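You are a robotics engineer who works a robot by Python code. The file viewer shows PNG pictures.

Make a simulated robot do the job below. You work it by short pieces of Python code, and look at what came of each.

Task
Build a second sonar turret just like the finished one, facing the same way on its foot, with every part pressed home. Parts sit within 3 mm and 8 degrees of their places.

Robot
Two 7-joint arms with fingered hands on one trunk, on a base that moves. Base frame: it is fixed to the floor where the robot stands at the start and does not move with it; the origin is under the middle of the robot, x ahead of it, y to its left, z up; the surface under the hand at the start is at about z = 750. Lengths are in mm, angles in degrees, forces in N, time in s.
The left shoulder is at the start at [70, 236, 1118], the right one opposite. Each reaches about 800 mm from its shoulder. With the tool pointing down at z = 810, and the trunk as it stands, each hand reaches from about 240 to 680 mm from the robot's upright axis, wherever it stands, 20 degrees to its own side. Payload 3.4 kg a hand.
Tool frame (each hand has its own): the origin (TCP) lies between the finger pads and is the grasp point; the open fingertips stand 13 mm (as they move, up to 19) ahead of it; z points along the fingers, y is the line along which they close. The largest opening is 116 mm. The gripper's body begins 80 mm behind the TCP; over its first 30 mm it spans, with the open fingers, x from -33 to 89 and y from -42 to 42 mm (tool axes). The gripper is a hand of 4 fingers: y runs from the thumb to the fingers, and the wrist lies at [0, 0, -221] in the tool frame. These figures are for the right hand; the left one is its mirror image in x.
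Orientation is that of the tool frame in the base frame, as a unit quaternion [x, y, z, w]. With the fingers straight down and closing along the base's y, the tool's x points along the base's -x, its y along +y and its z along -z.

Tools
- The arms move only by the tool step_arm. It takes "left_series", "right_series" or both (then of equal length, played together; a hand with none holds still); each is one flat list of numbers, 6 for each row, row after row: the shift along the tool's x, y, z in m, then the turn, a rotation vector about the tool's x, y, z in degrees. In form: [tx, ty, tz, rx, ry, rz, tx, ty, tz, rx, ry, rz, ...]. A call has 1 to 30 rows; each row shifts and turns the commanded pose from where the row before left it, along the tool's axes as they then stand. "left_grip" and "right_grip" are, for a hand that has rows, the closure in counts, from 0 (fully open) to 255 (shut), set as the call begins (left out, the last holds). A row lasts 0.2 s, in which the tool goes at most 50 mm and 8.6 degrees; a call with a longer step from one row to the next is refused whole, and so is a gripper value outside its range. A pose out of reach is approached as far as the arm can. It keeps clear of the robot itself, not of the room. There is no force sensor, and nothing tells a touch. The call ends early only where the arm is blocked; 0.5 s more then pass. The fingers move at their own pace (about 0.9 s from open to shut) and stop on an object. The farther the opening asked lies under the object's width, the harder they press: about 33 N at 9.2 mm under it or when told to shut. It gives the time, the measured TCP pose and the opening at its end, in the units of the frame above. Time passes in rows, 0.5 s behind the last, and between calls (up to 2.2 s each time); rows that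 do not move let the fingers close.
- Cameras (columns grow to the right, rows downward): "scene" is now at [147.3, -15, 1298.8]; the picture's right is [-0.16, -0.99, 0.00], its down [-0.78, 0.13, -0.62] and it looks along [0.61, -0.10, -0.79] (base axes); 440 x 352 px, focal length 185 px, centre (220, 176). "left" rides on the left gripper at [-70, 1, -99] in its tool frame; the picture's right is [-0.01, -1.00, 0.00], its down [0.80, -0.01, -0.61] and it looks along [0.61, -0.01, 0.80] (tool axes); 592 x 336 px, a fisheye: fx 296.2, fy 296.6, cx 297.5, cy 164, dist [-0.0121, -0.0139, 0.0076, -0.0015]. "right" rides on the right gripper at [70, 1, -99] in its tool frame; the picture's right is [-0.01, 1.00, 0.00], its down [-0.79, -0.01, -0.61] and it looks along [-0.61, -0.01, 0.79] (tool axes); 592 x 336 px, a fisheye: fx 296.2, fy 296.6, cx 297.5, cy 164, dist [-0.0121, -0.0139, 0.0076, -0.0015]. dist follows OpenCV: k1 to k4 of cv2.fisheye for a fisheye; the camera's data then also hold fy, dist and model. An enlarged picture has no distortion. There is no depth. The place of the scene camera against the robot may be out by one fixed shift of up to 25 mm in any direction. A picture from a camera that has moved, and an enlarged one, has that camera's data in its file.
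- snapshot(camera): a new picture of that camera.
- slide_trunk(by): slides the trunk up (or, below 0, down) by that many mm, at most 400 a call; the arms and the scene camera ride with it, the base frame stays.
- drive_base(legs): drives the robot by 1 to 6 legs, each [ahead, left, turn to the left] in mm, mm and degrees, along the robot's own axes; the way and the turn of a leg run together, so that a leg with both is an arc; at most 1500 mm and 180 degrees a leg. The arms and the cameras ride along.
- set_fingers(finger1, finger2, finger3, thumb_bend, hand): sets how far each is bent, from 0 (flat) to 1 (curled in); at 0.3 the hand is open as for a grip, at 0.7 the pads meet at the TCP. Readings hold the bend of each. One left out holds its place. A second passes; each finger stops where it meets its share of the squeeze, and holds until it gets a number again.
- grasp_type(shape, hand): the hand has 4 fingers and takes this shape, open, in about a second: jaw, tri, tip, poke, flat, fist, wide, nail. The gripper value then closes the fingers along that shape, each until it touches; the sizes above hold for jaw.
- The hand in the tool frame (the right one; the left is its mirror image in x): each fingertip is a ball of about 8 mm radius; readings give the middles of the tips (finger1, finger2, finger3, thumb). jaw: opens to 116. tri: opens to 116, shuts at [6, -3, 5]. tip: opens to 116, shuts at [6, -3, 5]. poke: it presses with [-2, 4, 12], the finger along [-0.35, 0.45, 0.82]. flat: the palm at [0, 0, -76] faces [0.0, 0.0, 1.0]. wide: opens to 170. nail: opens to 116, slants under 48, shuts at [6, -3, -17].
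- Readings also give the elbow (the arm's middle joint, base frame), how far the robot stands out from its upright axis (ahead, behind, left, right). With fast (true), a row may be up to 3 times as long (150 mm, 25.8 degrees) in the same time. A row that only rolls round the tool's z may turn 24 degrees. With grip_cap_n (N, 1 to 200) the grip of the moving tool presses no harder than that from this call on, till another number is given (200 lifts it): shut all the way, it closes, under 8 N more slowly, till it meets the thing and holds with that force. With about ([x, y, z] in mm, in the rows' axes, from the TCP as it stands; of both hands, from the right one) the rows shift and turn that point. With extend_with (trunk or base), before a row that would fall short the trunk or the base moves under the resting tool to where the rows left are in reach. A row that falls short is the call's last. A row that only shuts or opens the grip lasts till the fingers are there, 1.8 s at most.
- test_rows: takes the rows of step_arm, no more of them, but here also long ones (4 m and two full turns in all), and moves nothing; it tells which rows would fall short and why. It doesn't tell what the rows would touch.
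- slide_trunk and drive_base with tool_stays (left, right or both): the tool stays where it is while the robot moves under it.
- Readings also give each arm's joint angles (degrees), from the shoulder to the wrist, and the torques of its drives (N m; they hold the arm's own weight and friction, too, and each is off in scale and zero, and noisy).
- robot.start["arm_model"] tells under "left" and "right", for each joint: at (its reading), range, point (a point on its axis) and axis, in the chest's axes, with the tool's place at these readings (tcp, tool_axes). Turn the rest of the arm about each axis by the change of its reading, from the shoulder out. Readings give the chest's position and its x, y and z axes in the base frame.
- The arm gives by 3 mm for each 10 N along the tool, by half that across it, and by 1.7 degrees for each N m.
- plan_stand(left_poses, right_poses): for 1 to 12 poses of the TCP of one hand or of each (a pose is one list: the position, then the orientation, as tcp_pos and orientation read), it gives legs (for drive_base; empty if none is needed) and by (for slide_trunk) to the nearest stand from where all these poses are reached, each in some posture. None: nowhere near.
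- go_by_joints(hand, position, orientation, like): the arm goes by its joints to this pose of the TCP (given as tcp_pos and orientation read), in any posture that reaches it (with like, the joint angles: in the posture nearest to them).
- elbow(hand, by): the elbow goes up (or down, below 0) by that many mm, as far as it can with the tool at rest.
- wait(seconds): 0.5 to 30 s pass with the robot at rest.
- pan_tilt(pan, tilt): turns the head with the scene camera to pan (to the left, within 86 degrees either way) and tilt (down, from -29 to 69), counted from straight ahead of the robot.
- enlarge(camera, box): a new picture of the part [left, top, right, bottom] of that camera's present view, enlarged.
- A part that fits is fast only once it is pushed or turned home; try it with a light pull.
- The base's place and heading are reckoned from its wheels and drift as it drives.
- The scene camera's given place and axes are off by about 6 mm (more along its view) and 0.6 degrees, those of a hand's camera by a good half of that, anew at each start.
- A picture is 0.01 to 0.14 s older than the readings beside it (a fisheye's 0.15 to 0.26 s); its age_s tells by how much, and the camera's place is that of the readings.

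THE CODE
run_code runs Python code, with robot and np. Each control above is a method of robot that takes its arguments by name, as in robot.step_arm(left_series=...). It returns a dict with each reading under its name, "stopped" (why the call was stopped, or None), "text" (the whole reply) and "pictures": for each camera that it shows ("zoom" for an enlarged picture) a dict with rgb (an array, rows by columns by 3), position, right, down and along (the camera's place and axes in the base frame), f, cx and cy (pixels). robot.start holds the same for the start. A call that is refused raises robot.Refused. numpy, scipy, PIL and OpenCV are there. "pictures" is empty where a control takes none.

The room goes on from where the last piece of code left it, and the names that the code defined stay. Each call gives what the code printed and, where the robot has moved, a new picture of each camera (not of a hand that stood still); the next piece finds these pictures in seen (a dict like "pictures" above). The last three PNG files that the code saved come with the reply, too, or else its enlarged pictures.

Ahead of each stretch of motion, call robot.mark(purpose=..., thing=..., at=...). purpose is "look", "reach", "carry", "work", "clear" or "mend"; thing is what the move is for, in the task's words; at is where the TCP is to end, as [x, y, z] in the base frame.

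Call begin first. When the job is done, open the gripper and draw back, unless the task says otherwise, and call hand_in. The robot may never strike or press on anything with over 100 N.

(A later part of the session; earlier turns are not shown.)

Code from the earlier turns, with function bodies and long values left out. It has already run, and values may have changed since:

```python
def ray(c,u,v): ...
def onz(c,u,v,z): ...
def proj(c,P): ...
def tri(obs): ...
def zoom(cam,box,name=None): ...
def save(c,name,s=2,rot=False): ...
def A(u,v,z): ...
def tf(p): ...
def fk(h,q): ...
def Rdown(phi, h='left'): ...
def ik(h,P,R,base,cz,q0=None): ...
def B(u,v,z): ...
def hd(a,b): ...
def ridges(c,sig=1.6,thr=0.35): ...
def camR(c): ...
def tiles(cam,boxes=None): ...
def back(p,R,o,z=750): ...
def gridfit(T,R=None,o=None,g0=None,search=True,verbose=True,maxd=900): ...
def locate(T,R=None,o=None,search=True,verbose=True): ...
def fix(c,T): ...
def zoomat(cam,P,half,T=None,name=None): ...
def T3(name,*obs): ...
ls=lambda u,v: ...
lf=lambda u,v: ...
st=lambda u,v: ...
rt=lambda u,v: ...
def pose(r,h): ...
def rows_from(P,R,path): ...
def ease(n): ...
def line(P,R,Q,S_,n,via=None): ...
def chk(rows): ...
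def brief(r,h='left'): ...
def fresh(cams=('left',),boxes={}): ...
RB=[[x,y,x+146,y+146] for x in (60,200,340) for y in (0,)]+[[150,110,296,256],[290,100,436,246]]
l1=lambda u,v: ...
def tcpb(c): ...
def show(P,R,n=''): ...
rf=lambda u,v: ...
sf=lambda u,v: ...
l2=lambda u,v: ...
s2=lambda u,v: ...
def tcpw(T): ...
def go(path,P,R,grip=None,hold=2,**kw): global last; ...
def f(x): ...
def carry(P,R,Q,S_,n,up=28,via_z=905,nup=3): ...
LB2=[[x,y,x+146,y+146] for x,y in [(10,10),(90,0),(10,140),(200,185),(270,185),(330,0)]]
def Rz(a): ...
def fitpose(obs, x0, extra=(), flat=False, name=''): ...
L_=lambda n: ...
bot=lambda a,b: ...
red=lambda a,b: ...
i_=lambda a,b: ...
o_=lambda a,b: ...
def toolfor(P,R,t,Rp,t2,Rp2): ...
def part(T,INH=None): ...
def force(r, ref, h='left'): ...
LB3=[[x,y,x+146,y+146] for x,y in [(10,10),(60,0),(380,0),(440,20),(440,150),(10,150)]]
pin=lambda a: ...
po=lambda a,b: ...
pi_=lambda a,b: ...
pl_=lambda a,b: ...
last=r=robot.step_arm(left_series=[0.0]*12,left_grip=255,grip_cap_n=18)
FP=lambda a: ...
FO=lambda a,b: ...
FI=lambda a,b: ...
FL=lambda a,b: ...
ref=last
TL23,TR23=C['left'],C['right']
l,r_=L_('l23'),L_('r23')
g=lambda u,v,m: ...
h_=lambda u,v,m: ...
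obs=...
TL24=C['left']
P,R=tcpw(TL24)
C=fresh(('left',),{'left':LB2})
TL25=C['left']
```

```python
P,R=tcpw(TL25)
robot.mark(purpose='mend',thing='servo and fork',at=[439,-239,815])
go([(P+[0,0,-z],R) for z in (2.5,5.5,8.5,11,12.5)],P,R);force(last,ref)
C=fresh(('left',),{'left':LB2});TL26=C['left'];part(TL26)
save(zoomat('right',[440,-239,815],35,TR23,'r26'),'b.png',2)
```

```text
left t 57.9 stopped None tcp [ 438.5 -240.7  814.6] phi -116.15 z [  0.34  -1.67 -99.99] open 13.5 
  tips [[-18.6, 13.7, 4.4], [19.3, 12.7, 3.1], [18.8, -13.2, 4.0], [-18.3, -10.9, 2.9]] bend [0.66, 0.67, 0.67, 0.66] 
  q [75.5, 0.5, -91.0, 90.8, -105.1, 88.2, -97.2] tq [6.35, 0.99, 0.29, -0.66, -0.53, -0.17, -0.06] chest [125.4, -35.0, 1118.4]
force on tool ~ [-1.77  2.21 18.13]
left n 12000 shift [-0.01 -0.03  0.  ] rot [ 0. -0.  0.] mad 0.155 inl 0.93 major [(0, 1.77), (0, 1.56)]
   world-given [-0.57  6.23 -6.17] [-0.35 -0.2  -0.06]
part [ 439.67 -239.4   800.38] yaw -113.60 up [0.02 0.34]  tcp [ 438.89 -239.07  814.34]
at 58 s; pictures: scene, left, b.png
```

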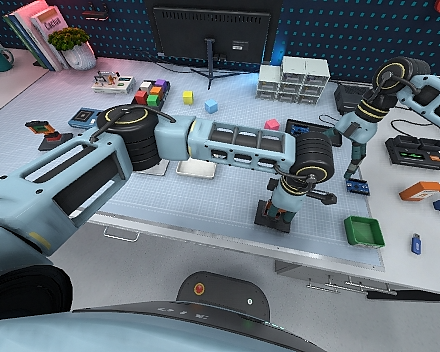

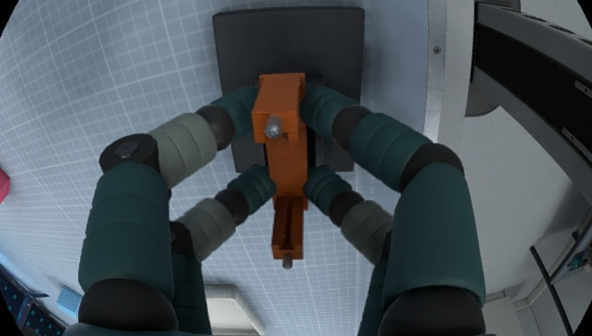

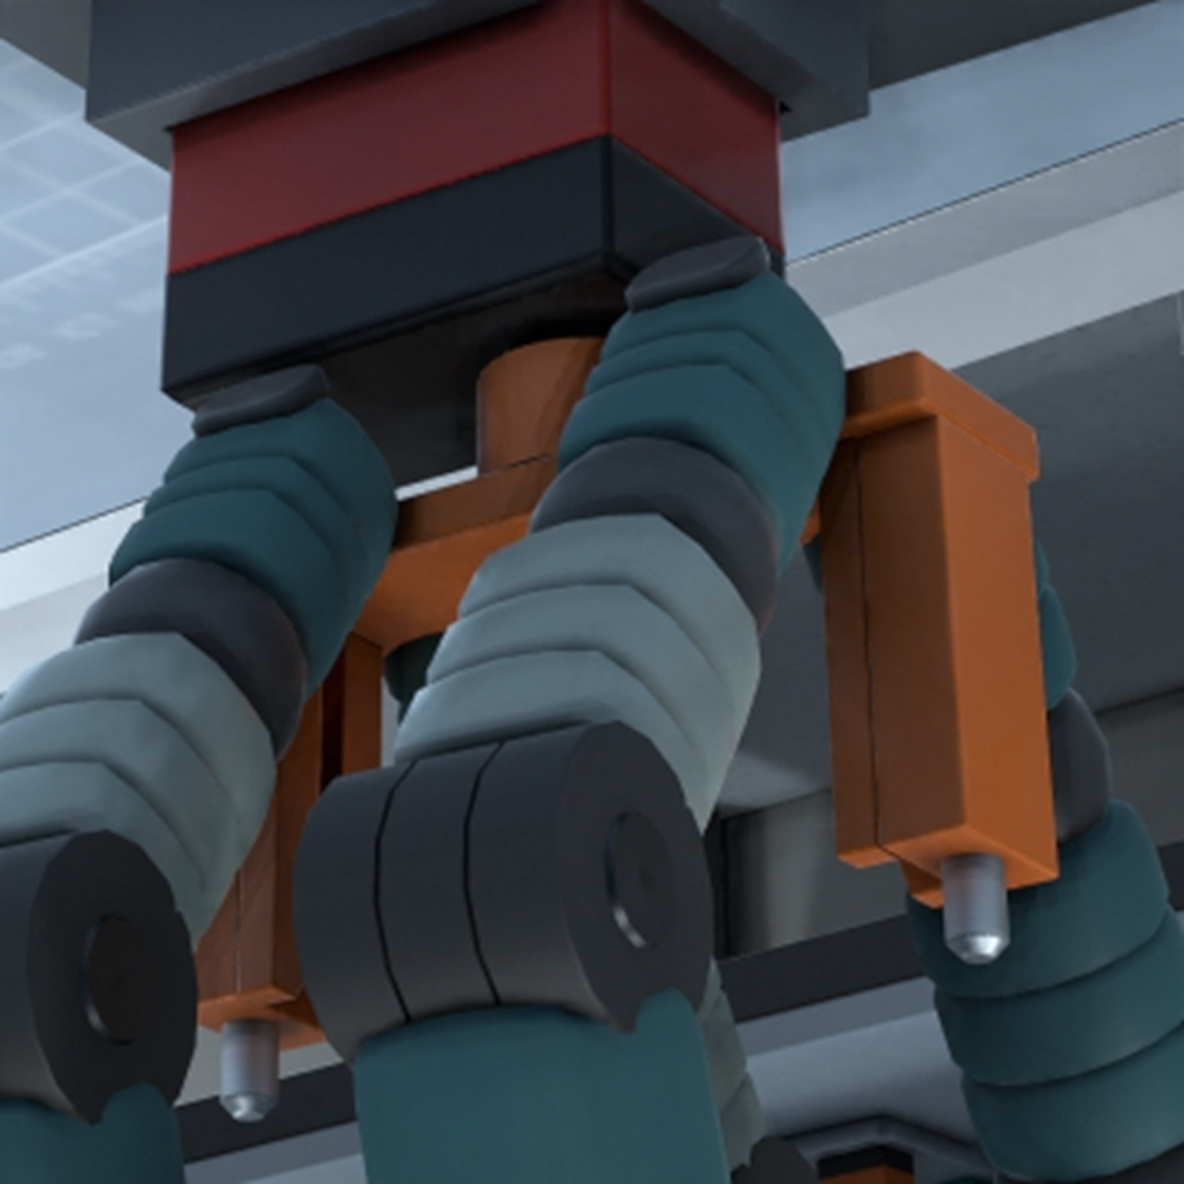

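```python
P,R=tcpw(TL26)
robot.mark(purpose='work',thing='servo and fork',at=[439,-239,817])
go([(P+[0,0,z],R) for z in (4,8,10,11)],P,R);force(last,ref)
C=fresh(('left',),{'left':LB2});TL27=C['left'];part(TL27)
save(zoomat('right',[440,-239,815],35,TR23,'r27'),'b.png',2)
```

```text
left t 59.2 stopped None tcp [ 439.2 -241.3  820. ] phi -115.99 z [  0.47  -1.12 -99.99] open 13.3 
  tips [[-18.6, 13.7, 4.4], [19.3, 12.7, 3.1], [18.8, -13.2, 4.0], [-19.1, -10.7, 4.3]] bend [0.66, 0.67, 0.67, 0.66] 
  q [76.0, 0.6, -90.7, 91.5, -104.7, 88.8, -96.6] tq [11.52, -1.74, 5.82, 1.55, 0.02, -0.04, -0.02] chest [128.2, -36.3, 1117.3]
force on tool ~ [ 0.86  0.96 -1.12]
left n 12000 shift [ 0.   -0.01 -0.02] rot [ 0. -0.  0.] mad 0.152 inl 0.93 major [(0, 1.74), (0, 1.59)]
   world-given [-1.65  6.19 -5.46] [-0.32 -0.18 -0.04]
part [ 440.22 -239.2   803.63] yaw -113.54 up [0.07 0.18]  tcp [ 439.46 -238.92  817.59]
at 59 s; pictures: scene, left, b.png
```

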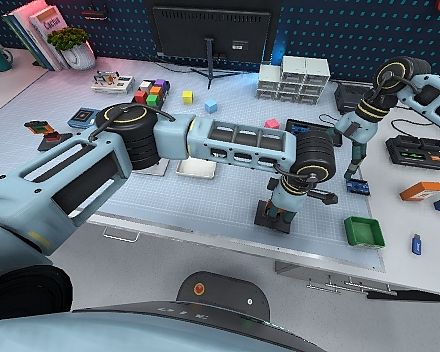

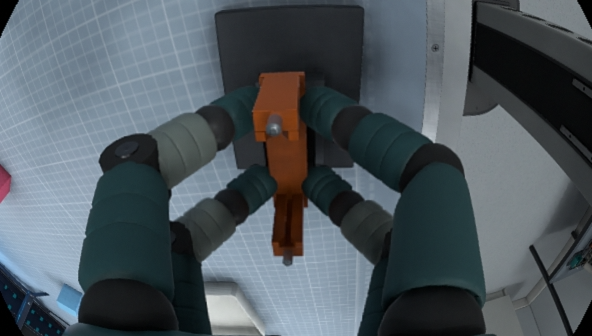

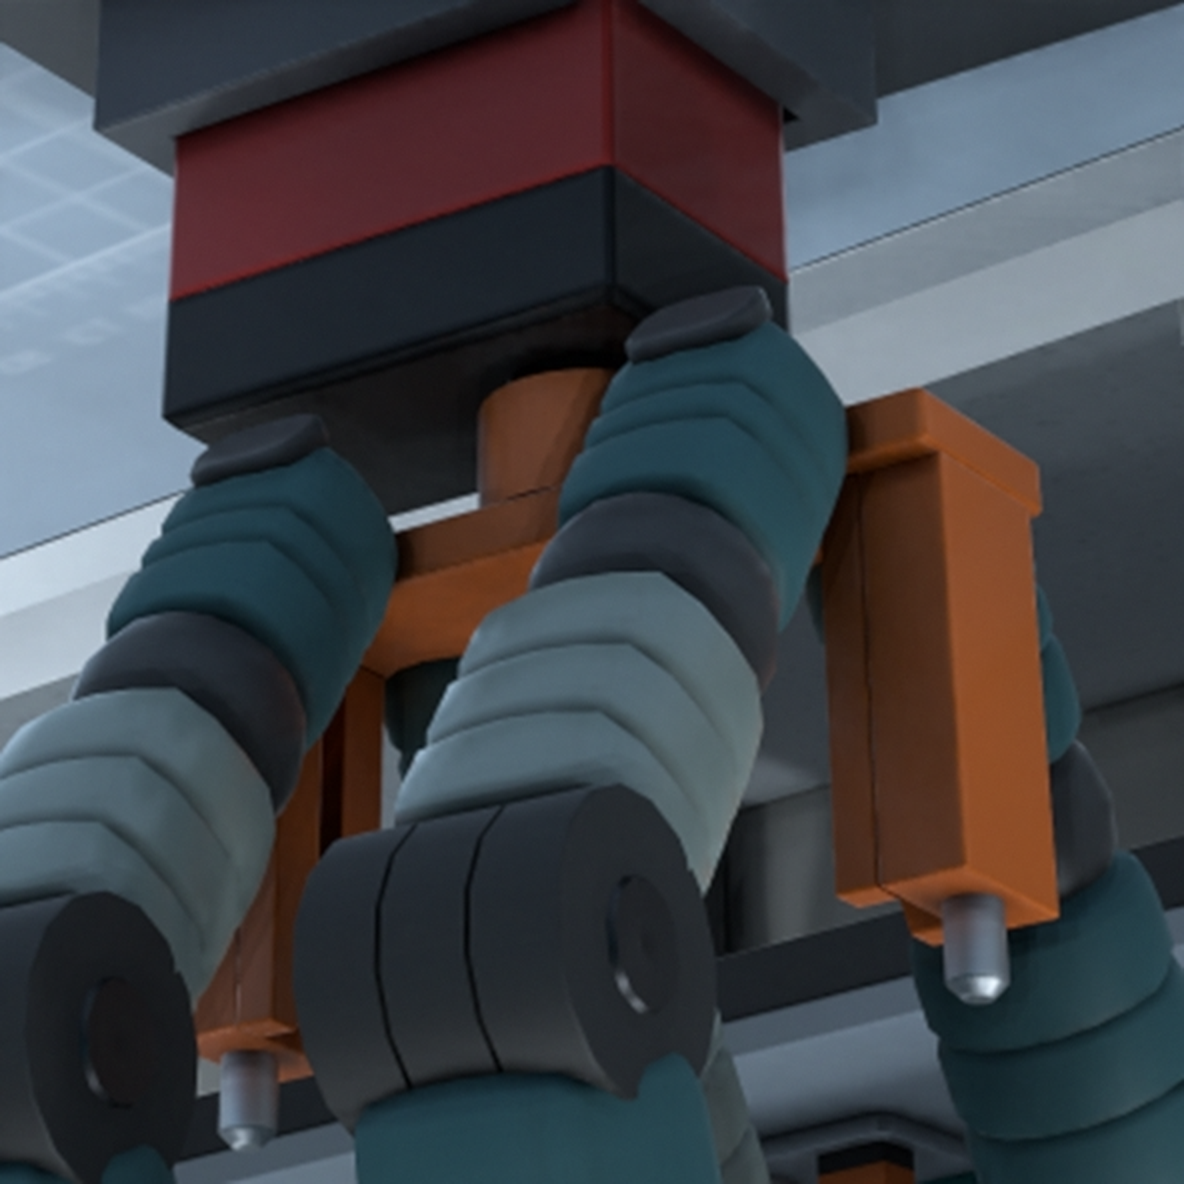

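```python
P,R=tcpw(TL27)
robot.mark(purpose='mend',thing='servo and fork',at=[439,-239,814])
d=np.array([-0.7,-0.2,0])
path=[(P+d+[0,0,z],R) for z in (3,6,6,3,0,-3,-6,-9,-11.5,-13)]
go(path,P,R,grip=255,grip_cap_n=28);force(last,ref)
C=fresh(('left',),{'left':LB2});TL28=C['left'];part(TL28)
save(zoomat('right',[440,-239,815],35,TR23,'r28'),'b.png',2)
```

```text
left t 61.7 stopped None tcp [ 437.3 -241.7  814. ] phi -116.00 z [  0.72  -1.91 -99.98] open 13.6 
  tips [[-18.6, 13.7, 4.4], [19.3, 12.7, 3.1], [18.5, -12.1, 2.8], [-19.2, -10.5, 3.4]] bend [0.66, 0.67, 0.67, 0.67] 
  q [75.7, 0.5, -91.3, 91.0, -105.1, 88.0, -96.8] tq [4.46, 0.4, -0.98, 0.44, 0.29, -0.41, -0.01] chest [126.7, -34.9, 1118.2]
force on tool ~ [ 1.51  0.84 20.95]
left n 12000 shift [ 0.01  0.   -0.01] rot [ 0. -0. -0.] mad 0.150 inl 0.93 major [(0, 1.74), (0, 1.62)]
   world-given [-1.58  5.16 -6.26] [-0.34 -0.23  0.03]
part [ 439.32 -239.36  800.11] yaw -113.53 up [-0.1  0.4]  tcp [ 438.52 -239.02  814.07]
at 62 s; pictures: scene, left, b.png
```

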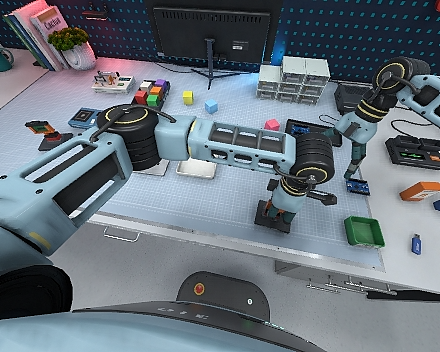

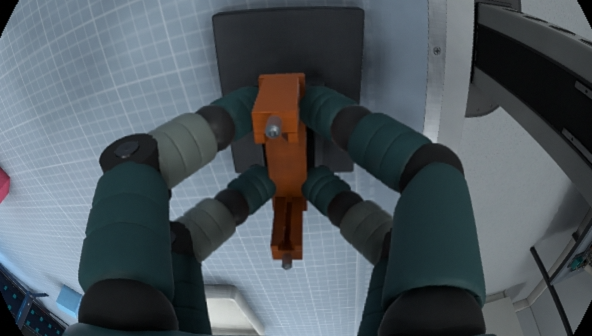

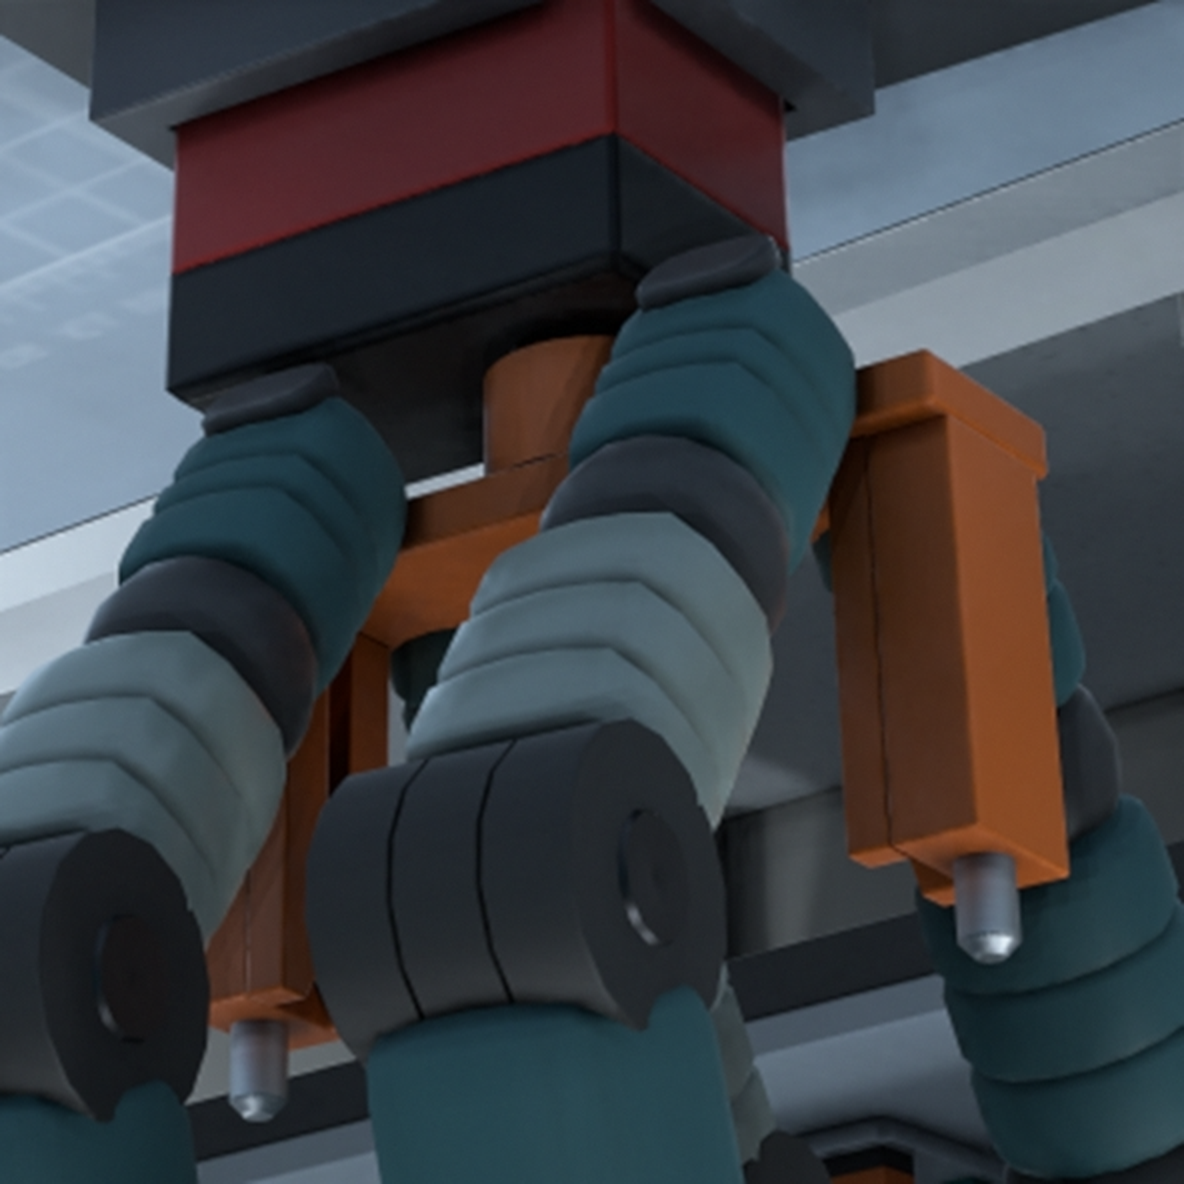

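```python
P,R=tcpw(TL28)
go([(P+[0,0,-z],R) for z in (1.5,3)],P,R,hold=1);force(last,ref)
save(zoomat('right',[440,-239,815],35,TR23,'r29a'),'a.png',1.5)
go([(P+[0,0,z],R) for z in (4,8,12,14.5,15.8)],P,R);force(last,ref)
C=fresh(('left',),{'left':LB2});TL29=C['left'];part(TL29)
save(zoomat('right',[440,-239,815],35,TR23,'r29'),'b.png',2)
```

```text
left t 62.4 stopped None tcp [ 437.4 -241.8  813.5] phi -116.00 z [  0.72  -1.91 -99.98] open 13.8 
  tips [[-18.6, 13.7, 4.4], [19.3, 12.7, 3.1], [18.5, -12.1, 2.8], [-19.2, -10.5, 3.4]] bend [0.66, 0.67, 0.67, 0.67] 
  q [75.6, 0.4, -91.3, 90.8, -105.2, 87.9, -97.0] tq [2.04, 0.41, -3.44, -0.96, 0.01, -0.43, -0.07] chest [125.3, -34.4, 1118.1]
force on tool ~ [ 0.89  3.65 30.62]
left t 63.9 stopped None tcp [ 438.  -240.9  817.5] phi -115.99 z [  0.4   -1.4  -99.99] open 13.6 
  tips [[-18.6, 13.7, 4.4], [19.3, 12.7, 3.1], [18.5, -12.1, 2.8], [-19.2, -10.5, 3.4]] bend [0.66, 0.67, 0.67, 0.67] 
  q [76.2, 0.5, -90.9, 91.3, -104.5, 88.6, -96.7] tq [11.02, -0.9, 6.01, 1.5, 0.11, -0.08, -0.01] chest [128.2, -36.8, 1117.5]
force on tool ~ [ 0.44  0.23 -0.74]
left n 12000 shift [0.01 0.01 0.01] rot [-0.  0.  0.] mad 0.152 inl 0.93 major [(0, 1.74), (0, 1.59)]
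   world-given [-1.66  5.81 -6.43] [-0.25 -0.12 -0.09]
part [ 440.12 -239.87  803.46] yaw -113.54 up [0.07 0.17]  tcp [ 439.36 -239.59  817.42]
at 64 s; pictures: scene, left, a.png, b.png
```

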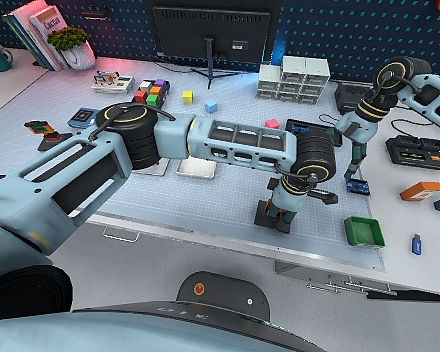

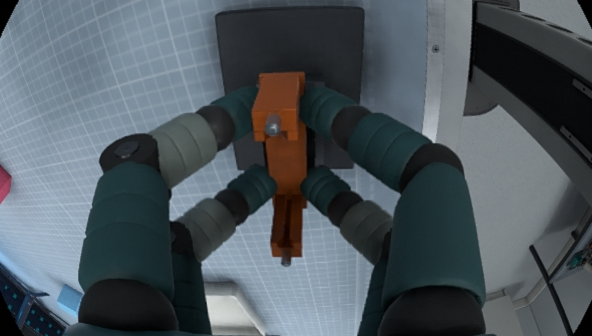

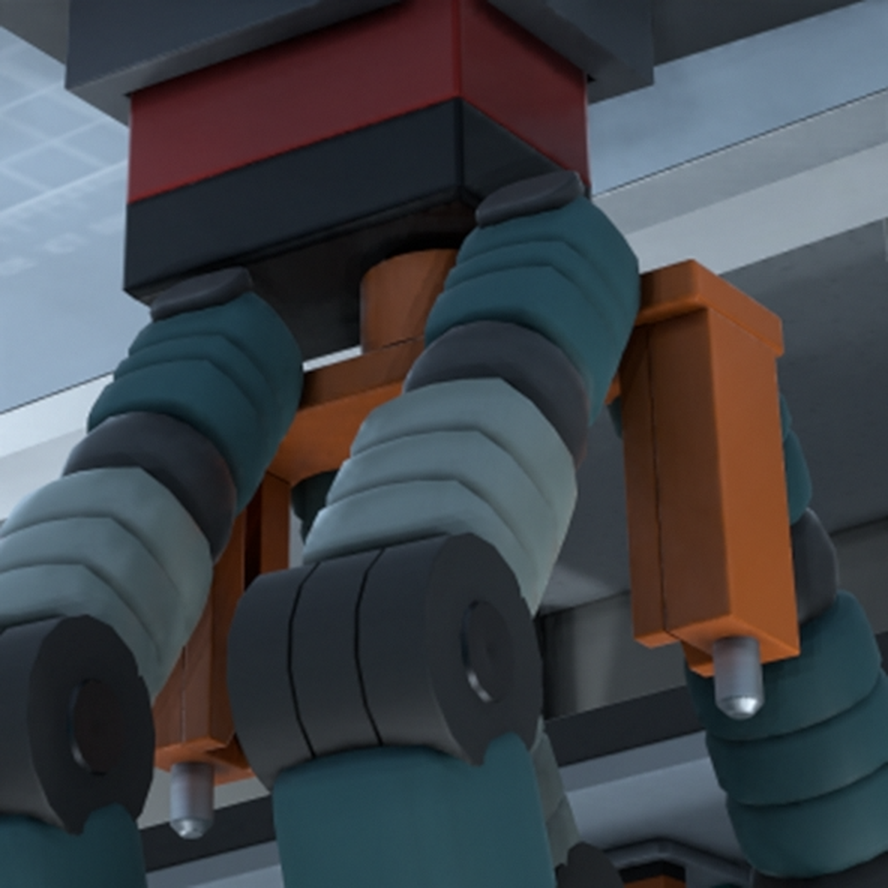

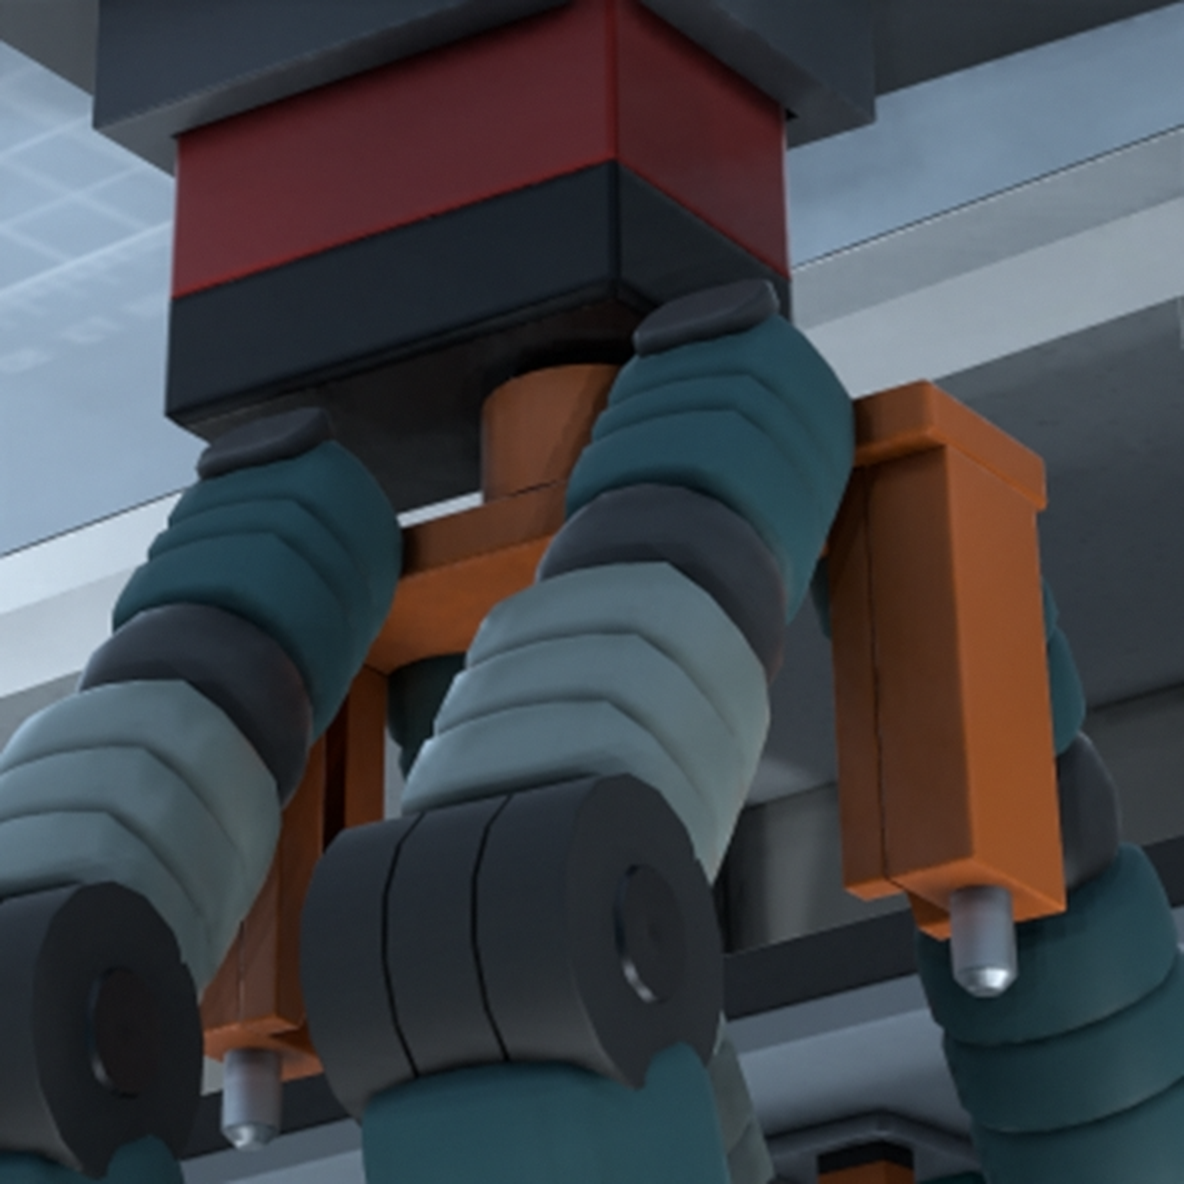

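```python
P,R=tcpw(TL29)
robot.mark(purpose='mend',thing='servo',at=[443,-230,795])
go([(P+[-0.4,0.3,-1.5],R),(P+[-0.4,0.3,-3],R)],P,R,hold=0)
go([(P,R),(P,R)],P,R,grip=172,hold=0)
P=P+[-0.4,0.3,-2]
Q=np.array([443.55,-230.3,795.3])
go(line(P,R,Q,Rdown(-113.75),4),P,R)
C=fresh(('left','right'),{'left':LB2,'right':RB});TL30,TR30=C['left'],C['right'];P,R=tcpw(TL30);show(P,R);print('servo centre in tool',R.T@(np.array([443.55,-230.3,799.3])-P))
save(zoomat('right',[440,-235,805],45,TR30,'r30'),'b.png',2)
```

```text
left t 64.6 stopped None tcp [ 437.8 -240.6  817. ] phi -115.99 z [  0.23  -1.51 -99.99] open 13.7 
  tips [[-18.6, 13.7, 4.4], [19.3, 12.7, 3.1], [18.5, -12.1, 2.8], [-19.2, -10.5, 3.4]] bend [0.66, 0.67, 0.67, 0.67] 
  q [76.0, 0.7, -91.1, 91.5, -104.7, 88.3, -96.6] tq [10.44, -0.13, 5.35, 1.54, -0.06, 0.01, -0.02] chest [128.2, -36.8, 1117.6]
left t 66.0 stopped None tcp [ 438.3 -241.1  815.3] phi -115.99 z [  0.4   -1.4  -99.99] open 37.9 
  tips [[-18.5, 26.9, 4.0], [19.6, 27.3, 4.1], [19.1, -26.5, 3.4], [-19.0, -27.4, 5.1]] bend [0.57, 0.57, 0.57, 0.57] 
  q [75.9, 0.7, -91.2, 91.5, -104.8, 88.2, -96.6] tq [11.02, -1.39, 5.96, 1.58, 0.03, -0.06, -0.07] chest [128.2, -36.8, 1117.6]
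left t 67.3 stopped None tcp [ 441.6 -231.6  797.1] phi -113.83 z [   0.28   -0.06 -100.  ] open 38.1 
  tips [[-18.5, 26.9, 4.0], [19.6, 27.3, 4.1], [19.1, -26.5, 3.4], [-19.0, -27.4, 5.1]] bend [0.57, 0.57, 0.57, 0.57] 
  q [74.4, 1.7, -93.0, 91.2, -106.0, 86.9, -95.1] tq [10.45, -0.85, 5.12, 1.91, -0.01, -0.05, -0.03] chest [128.2, -36.7, 1117.6]
left n 12000 shift [ 0.   -0.01 -0.  ] rot [ 0. -0.  0.] mad 0.155 inl 0.93 major [(0, 1.8), (0, 1.64)]
   world-given [-2.69  4.34 -5.76] [-0.3  -0.25 -0.33]
right n 12000 shift [ 0.    0.03 -0.02] rot [ 0.  0. -0.] mad 0.163 inl 0.96 major [(0, 1.72), (0, 1.51)]
   world-given [-3.3   3.59 -4.17] [-0.07  0.24 -0.07]
 [ 442.67 -231.01  796.05] phi -113.99 tilt xy (deg) [ 0.37 -0.  ]
servo centre in tool [ 1.02  0.54 -3.25]
at 67 s; pictures: scene, left, b.png
```

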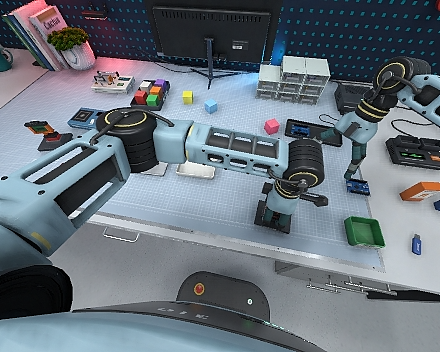

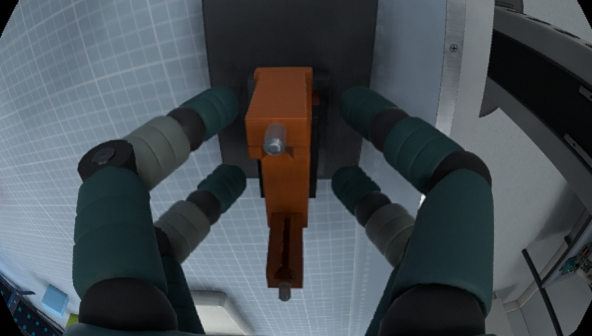

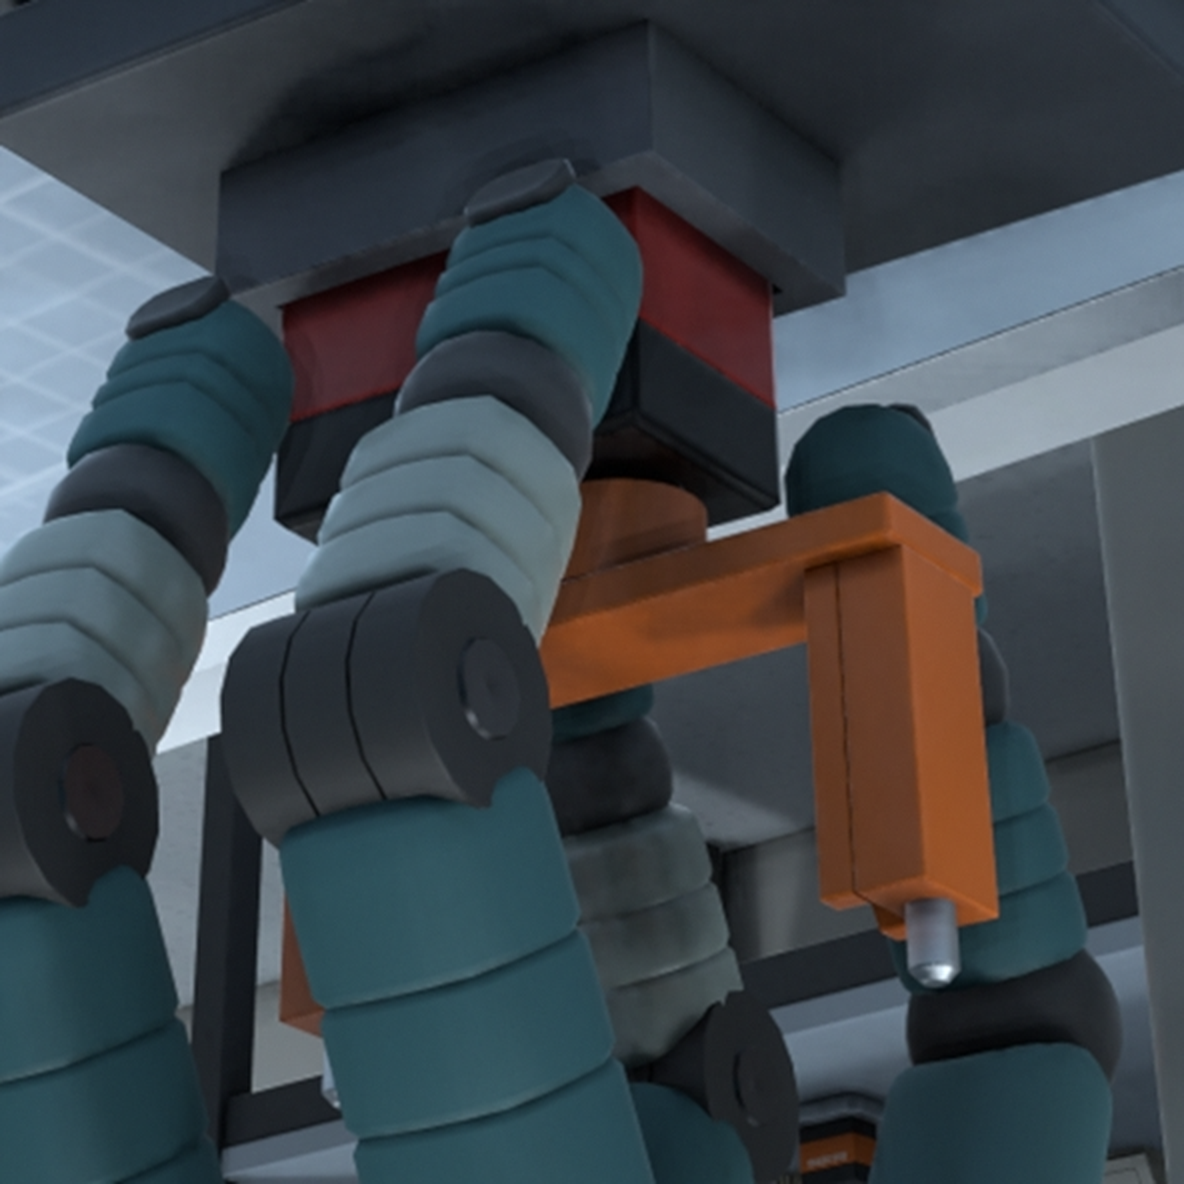

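```python
Q=P+R@[1.2,0.2,0.3]
go([(Q,R)],P,R,hold=0)
last=r=robot.step_arm(left_series=[0.0]*6,left_grip=255,grip_cap_n=25);brief(r);ref=last
C=fresh(('left',),{'left':LB2});TL31=C['left'];P,R=tcpw(TL31);show(P,R)
save(zoomat('right',[440,-235,805],45,TR30,'r31'),'a.png',2)
go([(P+[0,0,-z],R) for z in (2.5,5,7.5,9.5)],P,R);force(last,ref)
C=fresh(('left',),{'left':LB2});TL32=C['left'];show(*tcpw(TL32))
save(zoomat('right',[440,-235,805],45,TR30,'r32'),'b.png',2)
```

```text
left t 68.1 stopped None tcp [ 443.7 -231.3  796.2] phi -113.92 z [   0.28   -0.06 -100.  ] open 38.1 
  tips [[-18.5, 26.9, 4.0], [19.6, 27.3, 4.1], [19.1, -26.5, 3.4], [-19.0, -27.4, 5.1]] bend [0.57, 0.57, 0.57, 0.57] 
  q [74.4, 2.1, -93.0, 91.4, -106.1, 86.8, -95.3] tq [10.33, -0.65, 5.48, 1.85, 0.04, -0.1, -0.07] chest [128.2, -36.7, 1117.6]
left t 69.7 stopped None tcp [ 443.8 -231.2  795.8] phi -113.92 z [   0.28   -0.06 -100.  ] open 19.8 
  tips [[-18.3, 17.2, 4.7], [18.3, 16.9, 3.9], [19.4, -17.4, 3.9], [-19.1, -16.0, 4.1]] bend [0.64, 0.64, 0.64, 0.63] 
  q [74.3, 2.1, -93.1, 91.4, -106.1, 86.8, -95.3] tq [11.12, -1.44, 6.16, 1.62, 0.0, -0.05, -0.05] chest [128.2, -36.8, 1117.6]
left n 12000 shift [-0.   -0.03 -0.01] rot [ 0. -0.  0.] mad 0.154 inl 0.93 major [(0, 1.79), (0, 1.61)]
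   world-given [-1.97  5.53 -5.99] [-0.37 -0.18  0.  ]
 [ 444.04 -229.04  794.16] phi -113.73 tilt xy (deg) [ 0.32 -0.04]
left t 71.0 stopped None tcp [ 443.1 -231.2  792.9] phi -113.67 z [  0.71  -0.73 -99.99] open 20.4 
  tips [[-19.0, 17.5, 4.8], [19.2, 15.8, 3.3], [19.4, -17.4, 3.9], [-19.1, -16.0, 4.1]] bend [0.64, 0.64, 0.64, 0.63] 
  q [74.2, 1.9, -93.3, 90.9, -106.4, 86.3, -95.5] tq [4.07, -0.4, -0.72, 0.08, 0.36, -0.42, -0.09] chest [126.0, -35.5, 1118.2]
force on tool ~ [ 1.34  1.56 22.86]
left n 12000 shift [-0.    0.03  0.02] rot [-0.  0. -0.] mad 0.152 inl 0.93 major [(0, 1.78), (0, 1.64)]
   world-given [-1.8   5.16 -5.38] [-0.38 -0.15 -0.04]
 [ 443.86 -229.4   792.98] phi -113.74 tilt xy (deg) [ 0.53 -0.32]
at 71 s; pictures: scene, left, a.png, b.png
```

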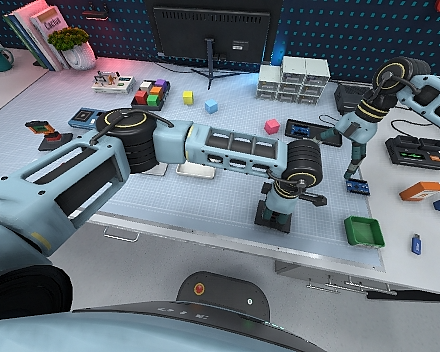

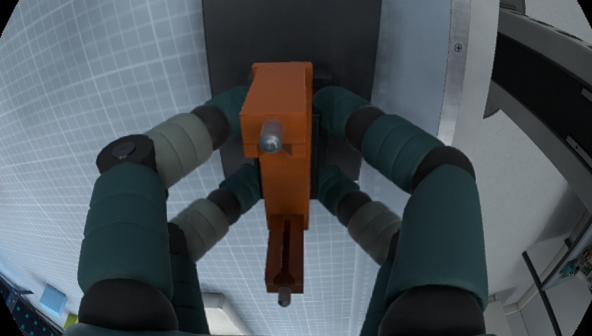

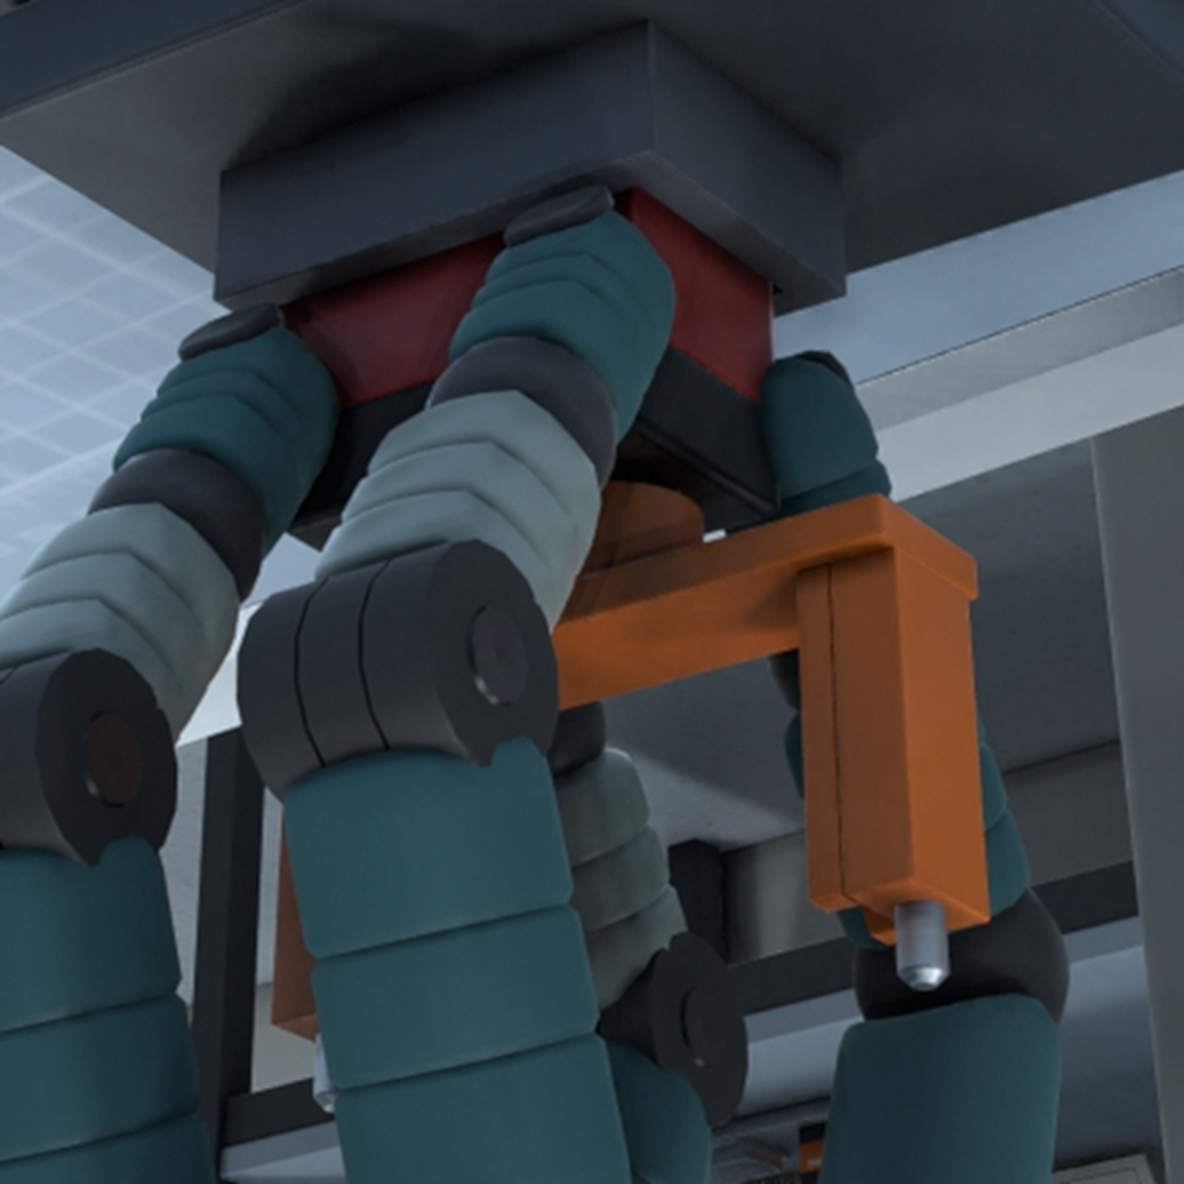

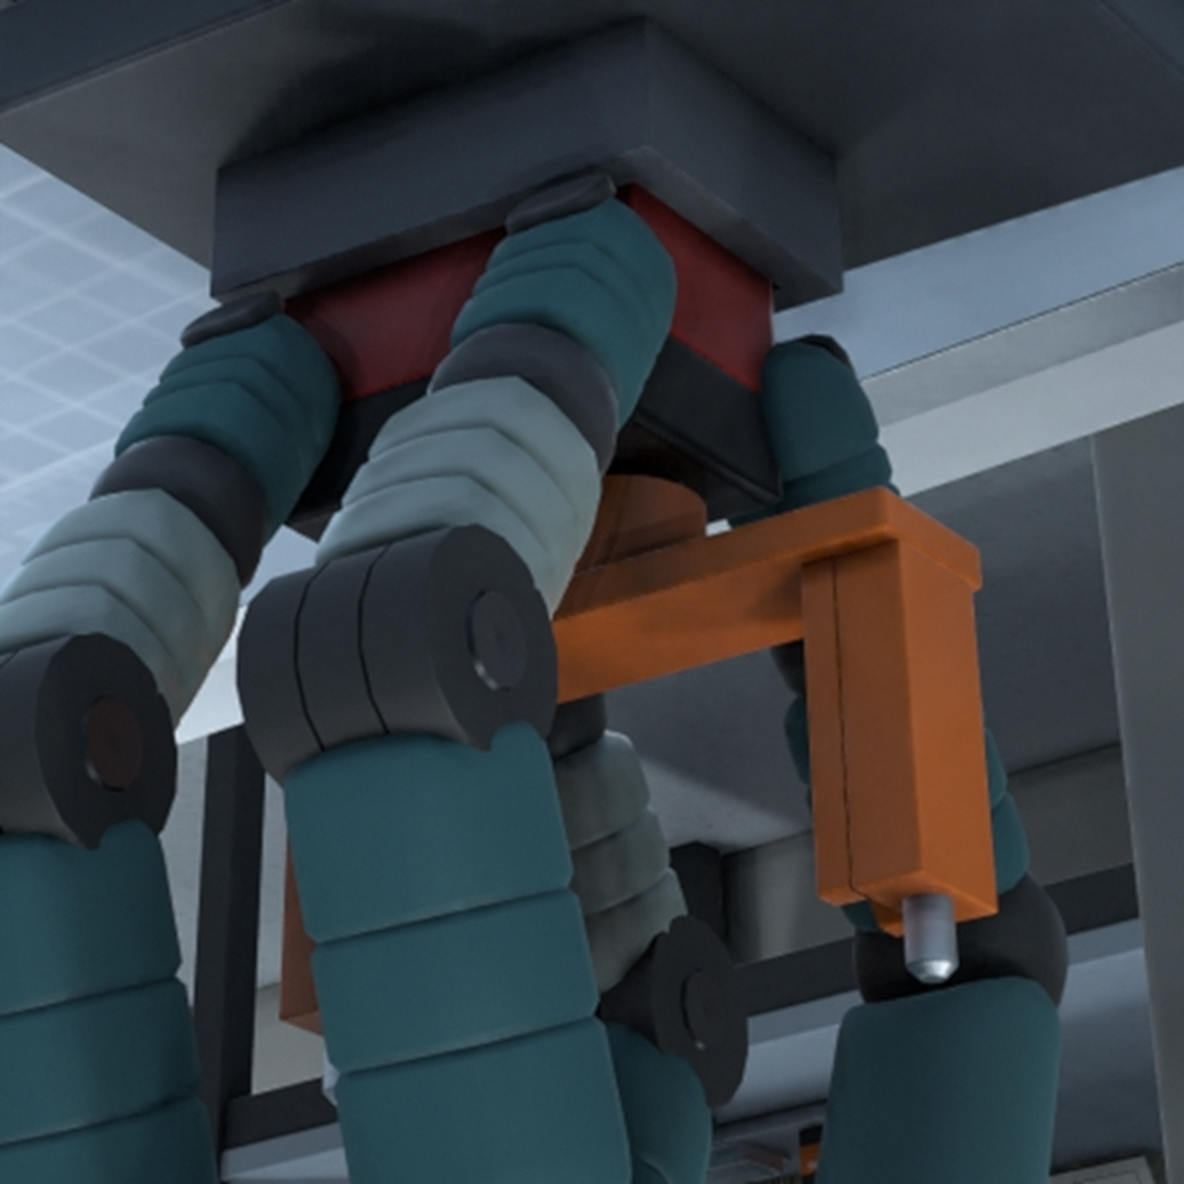

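```python
P,R=tcpw(TL32)
go([(P+[0,0,z],R) for z in (4,8,10.5,11.8)],P,R);force(last,ref)
C=fresh(('left',),{'left':LB2});TL33=C['left'];show(*tcpw(TL33))
save(zoomat('right',[440,-235,805],45,TR30,'r33'),'b.png',2)
```

```text
left t 72.3 stopped None tcp [ 444.1 -232.2  793.7] phi -113.67 z [   0.17    0.11 -100.  ] open 20.0 
  tips [[-19.0, 17.5, 4.8], [19.2, 15.8, 3.3], [19.4, -17.4, 3.9], [-19.1, -16.0, 4.1]] bend [0.64, 0.64, 0.64, 0.63] 
  q [74.4, 2.0, -93.2, 91.5, -106.1, 86.7, -95.1] tq [12.55, -1.33, 7.44, 2.23, 0.11, -0.08, 0.0] chest [126.6, -37.6, 1117.8]
force on tool ~ [-0.06 -1.25 -5.1 ]
left n 12000 shift [-0.02 -0.07  0.01] rot [0. 0. 0.] mad 0.153 inl 0.93 major [(0, 1.78), (0, 1.64)]
   world-given [-2.33  5.33 -5.86] [-0.3  -0.16  0.02]
 [ 443.96 -229.44  793.81] phi -113.71 tilt xy (deg) [ 0.38 -0.04]
at 72 s; pictures: scene, b.png
```

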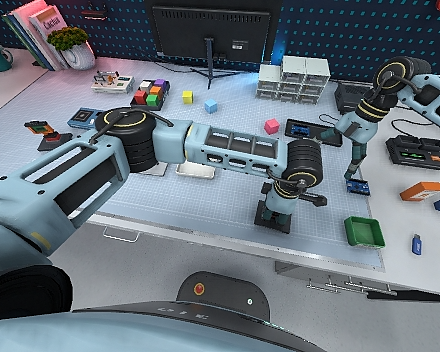

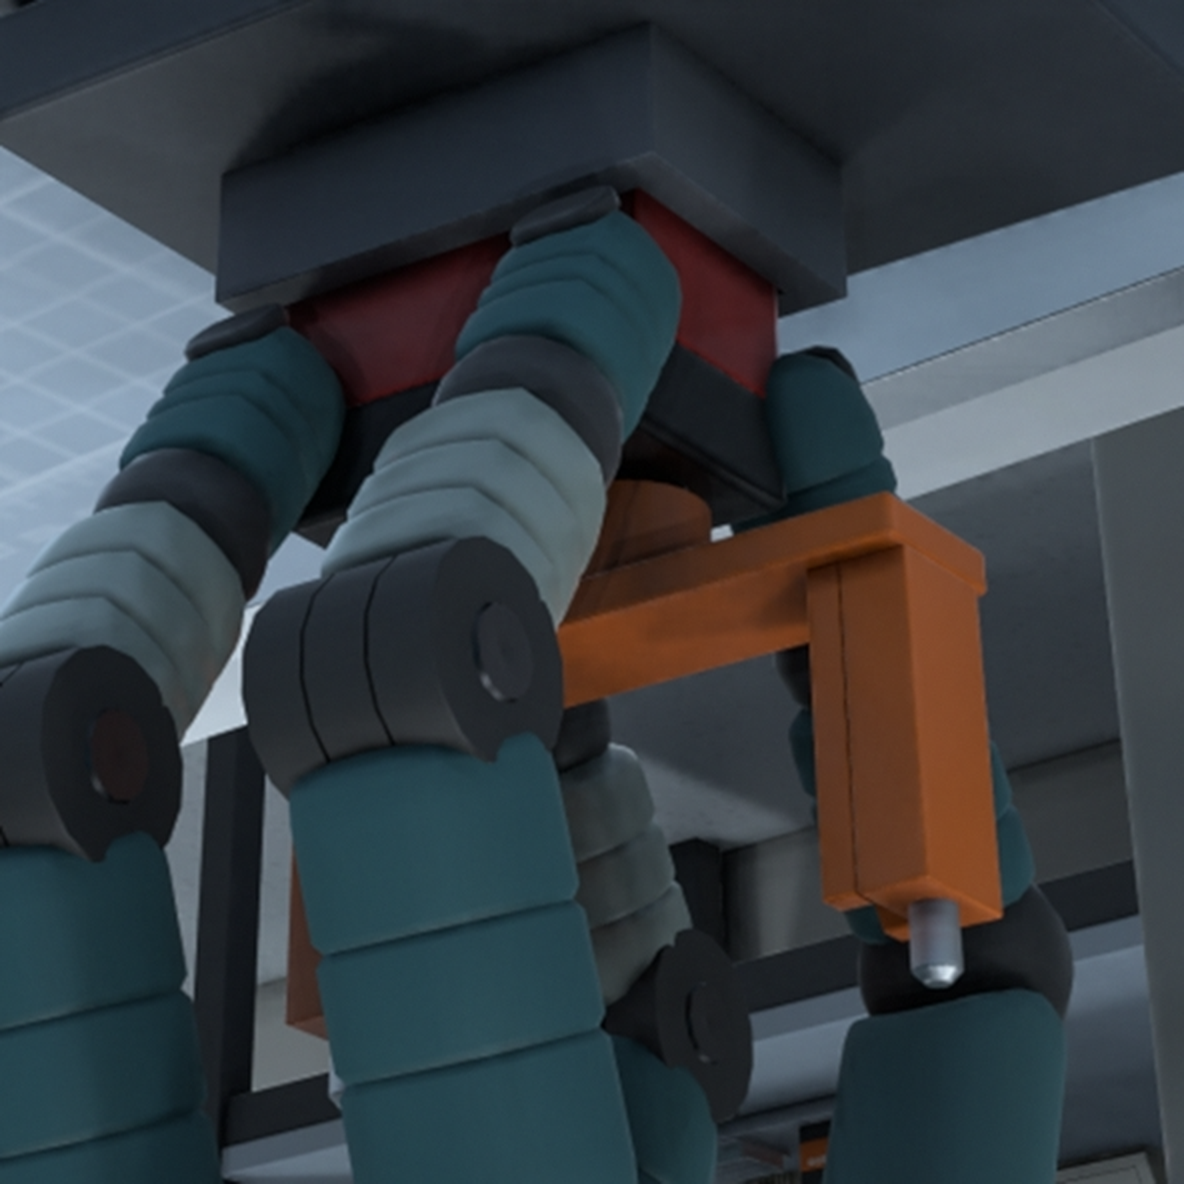

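```python
P,R=tcpw(TL33)
robot.mark(purpose='clear',thing='servo',at=[443,-230,850])
go([(P+[0,0,-2.2],R)],P,R,hold=0)
go([(P,R),(P,R)]+[(P+[0,0,z],R) for z in (8,26,50)],P,R,grip=172,hold=0)
P=P+[0,0,50]
SC=np.array([681.25,137.5,754.]);Rs=Rz(-105.5)
Q=SC+Rs@[-29.5,-5,50];S_=Rdown(-105.5)
path=line(P,R,Q,S_,19,via=[[P[0],P[1],915],[Q[0],Q[1],885]]);print(chk(rows_from(P,R,path)))
robot.mark(purpose='reach',thing='sonar board',at=[float(x) for x in Q])
go(path,P,R)
C=fresh(('left','scene','right'),{'left':LB3,'right':RB});TL34,TS34,TR34=C['left'],C['scene'],C['right'];show(*tcpw(TL34))
save(zoomat('left',SC+[0,0,13],70,TL34,'l34'),'a.png',2)
save(zoomat('scene',SC+[0,0,13],18,TS34,'s34'),'b.png',2.5)
save(zoomat('right',[440,-237,815],45,TR34,'r34'),'c.png',2)
```

```text
left t 72.7 stopped None tcp [ 444.  -232.2  793.6] phi -113.67 z [   0.17    0.11 -100.  ] open 20.0 
  tips [[-19.0, 17.5, 4.8], [19.2, 15.8, 3.3], [19.4, -17.4, 3.9], [-19.1, -16.0, 4.1]] bend [0.64, 0.64, 0.64, 0.63] 
  q [74.4, 2.0, -93.2, 91.4, -106.1, 86.6, -95.1] tq [11.68, -2.08, 7.14, 1.73, 0.03, -0.27, -0.03] chest [126.6, -37.5, 1118.0]
left t 75.0 stopped None tcp [ 442.6 -230.8  845.5] phi -113.67 z [   0.11   -0.17 -100.  ] open 39.0 
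  tips [[-19.6, 27.5, 5.3], [19.5, 27.2, 5.3], [18.9, -26.5, 4.0], [-19.1, -26.4, 4.3]] bend [0.57, 0.57, 0.57, 0.56] 
  q [78.6, 2.3, -88.0, 94.1, -101.6, 92.1, -94.2] tq [11.51, -0.94, 6.19, 0.88, 0.17, 0.06, -0.08] chest [128.1, -36.6, 1113.6]
(19, np.float64(48.5), np.float64(0.6))
left t 80.0 stopped None tcp [686.  164.  803.6] phi -105.85 z [  -0.56    0.08 -100.  ] open 39.0 
  tips [[-19.6, 27.5, 5.3], [19.5, 27.2, 5.3], [18.9, -26.5, 4.0], [-19.1, -26.4, 4.3]] bend [0.57, 0.57, 0.57, 0.56] 
  q [70.4, 68.4, -81.2, 96.3, -98.0, 81.4, -149.5] tq [9.9, 2.84, 5.58, 1.17, 0.02, 0.02, 0.0] chest [128.0, -35.6, 1115.2]
left n 12000 shift [ 0.01 -0.02 -0.  ] rot [ 0.  0. -0.] mad 0.144 inl 0.93 major [(0, 1.7), (0, 1.54)]
   world-given [-1.08  5.42 -5.52] [-0.31 -0.3   0.05]
scene n 12000 shift [0.02 0.03 0.03] rot [-0.  0. -0.] mad 0.170 inl 0.91 major [(0, 1.84), (0, 1.62)]
   world-given [ 6.38 -4.   -3.3 ] [ 0.35 -0.39 -0.16]
right n 12000 shift [-0.02  0.02 -0.02] rot [-0.   -0.   -0.01] mad 0.165 inl 0.95 major [(0, 1.68), (0, 1.58)]
   world-given [-2.72  3.1  -4.05] [-0.01  0.16  0.02]
 [687.46 166.66 802.23] phi -105.71 tilt xy (deg) [-0.13 -0.01]
at 80 s; pictures: scene, left, a.png, b.png, c.png
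```

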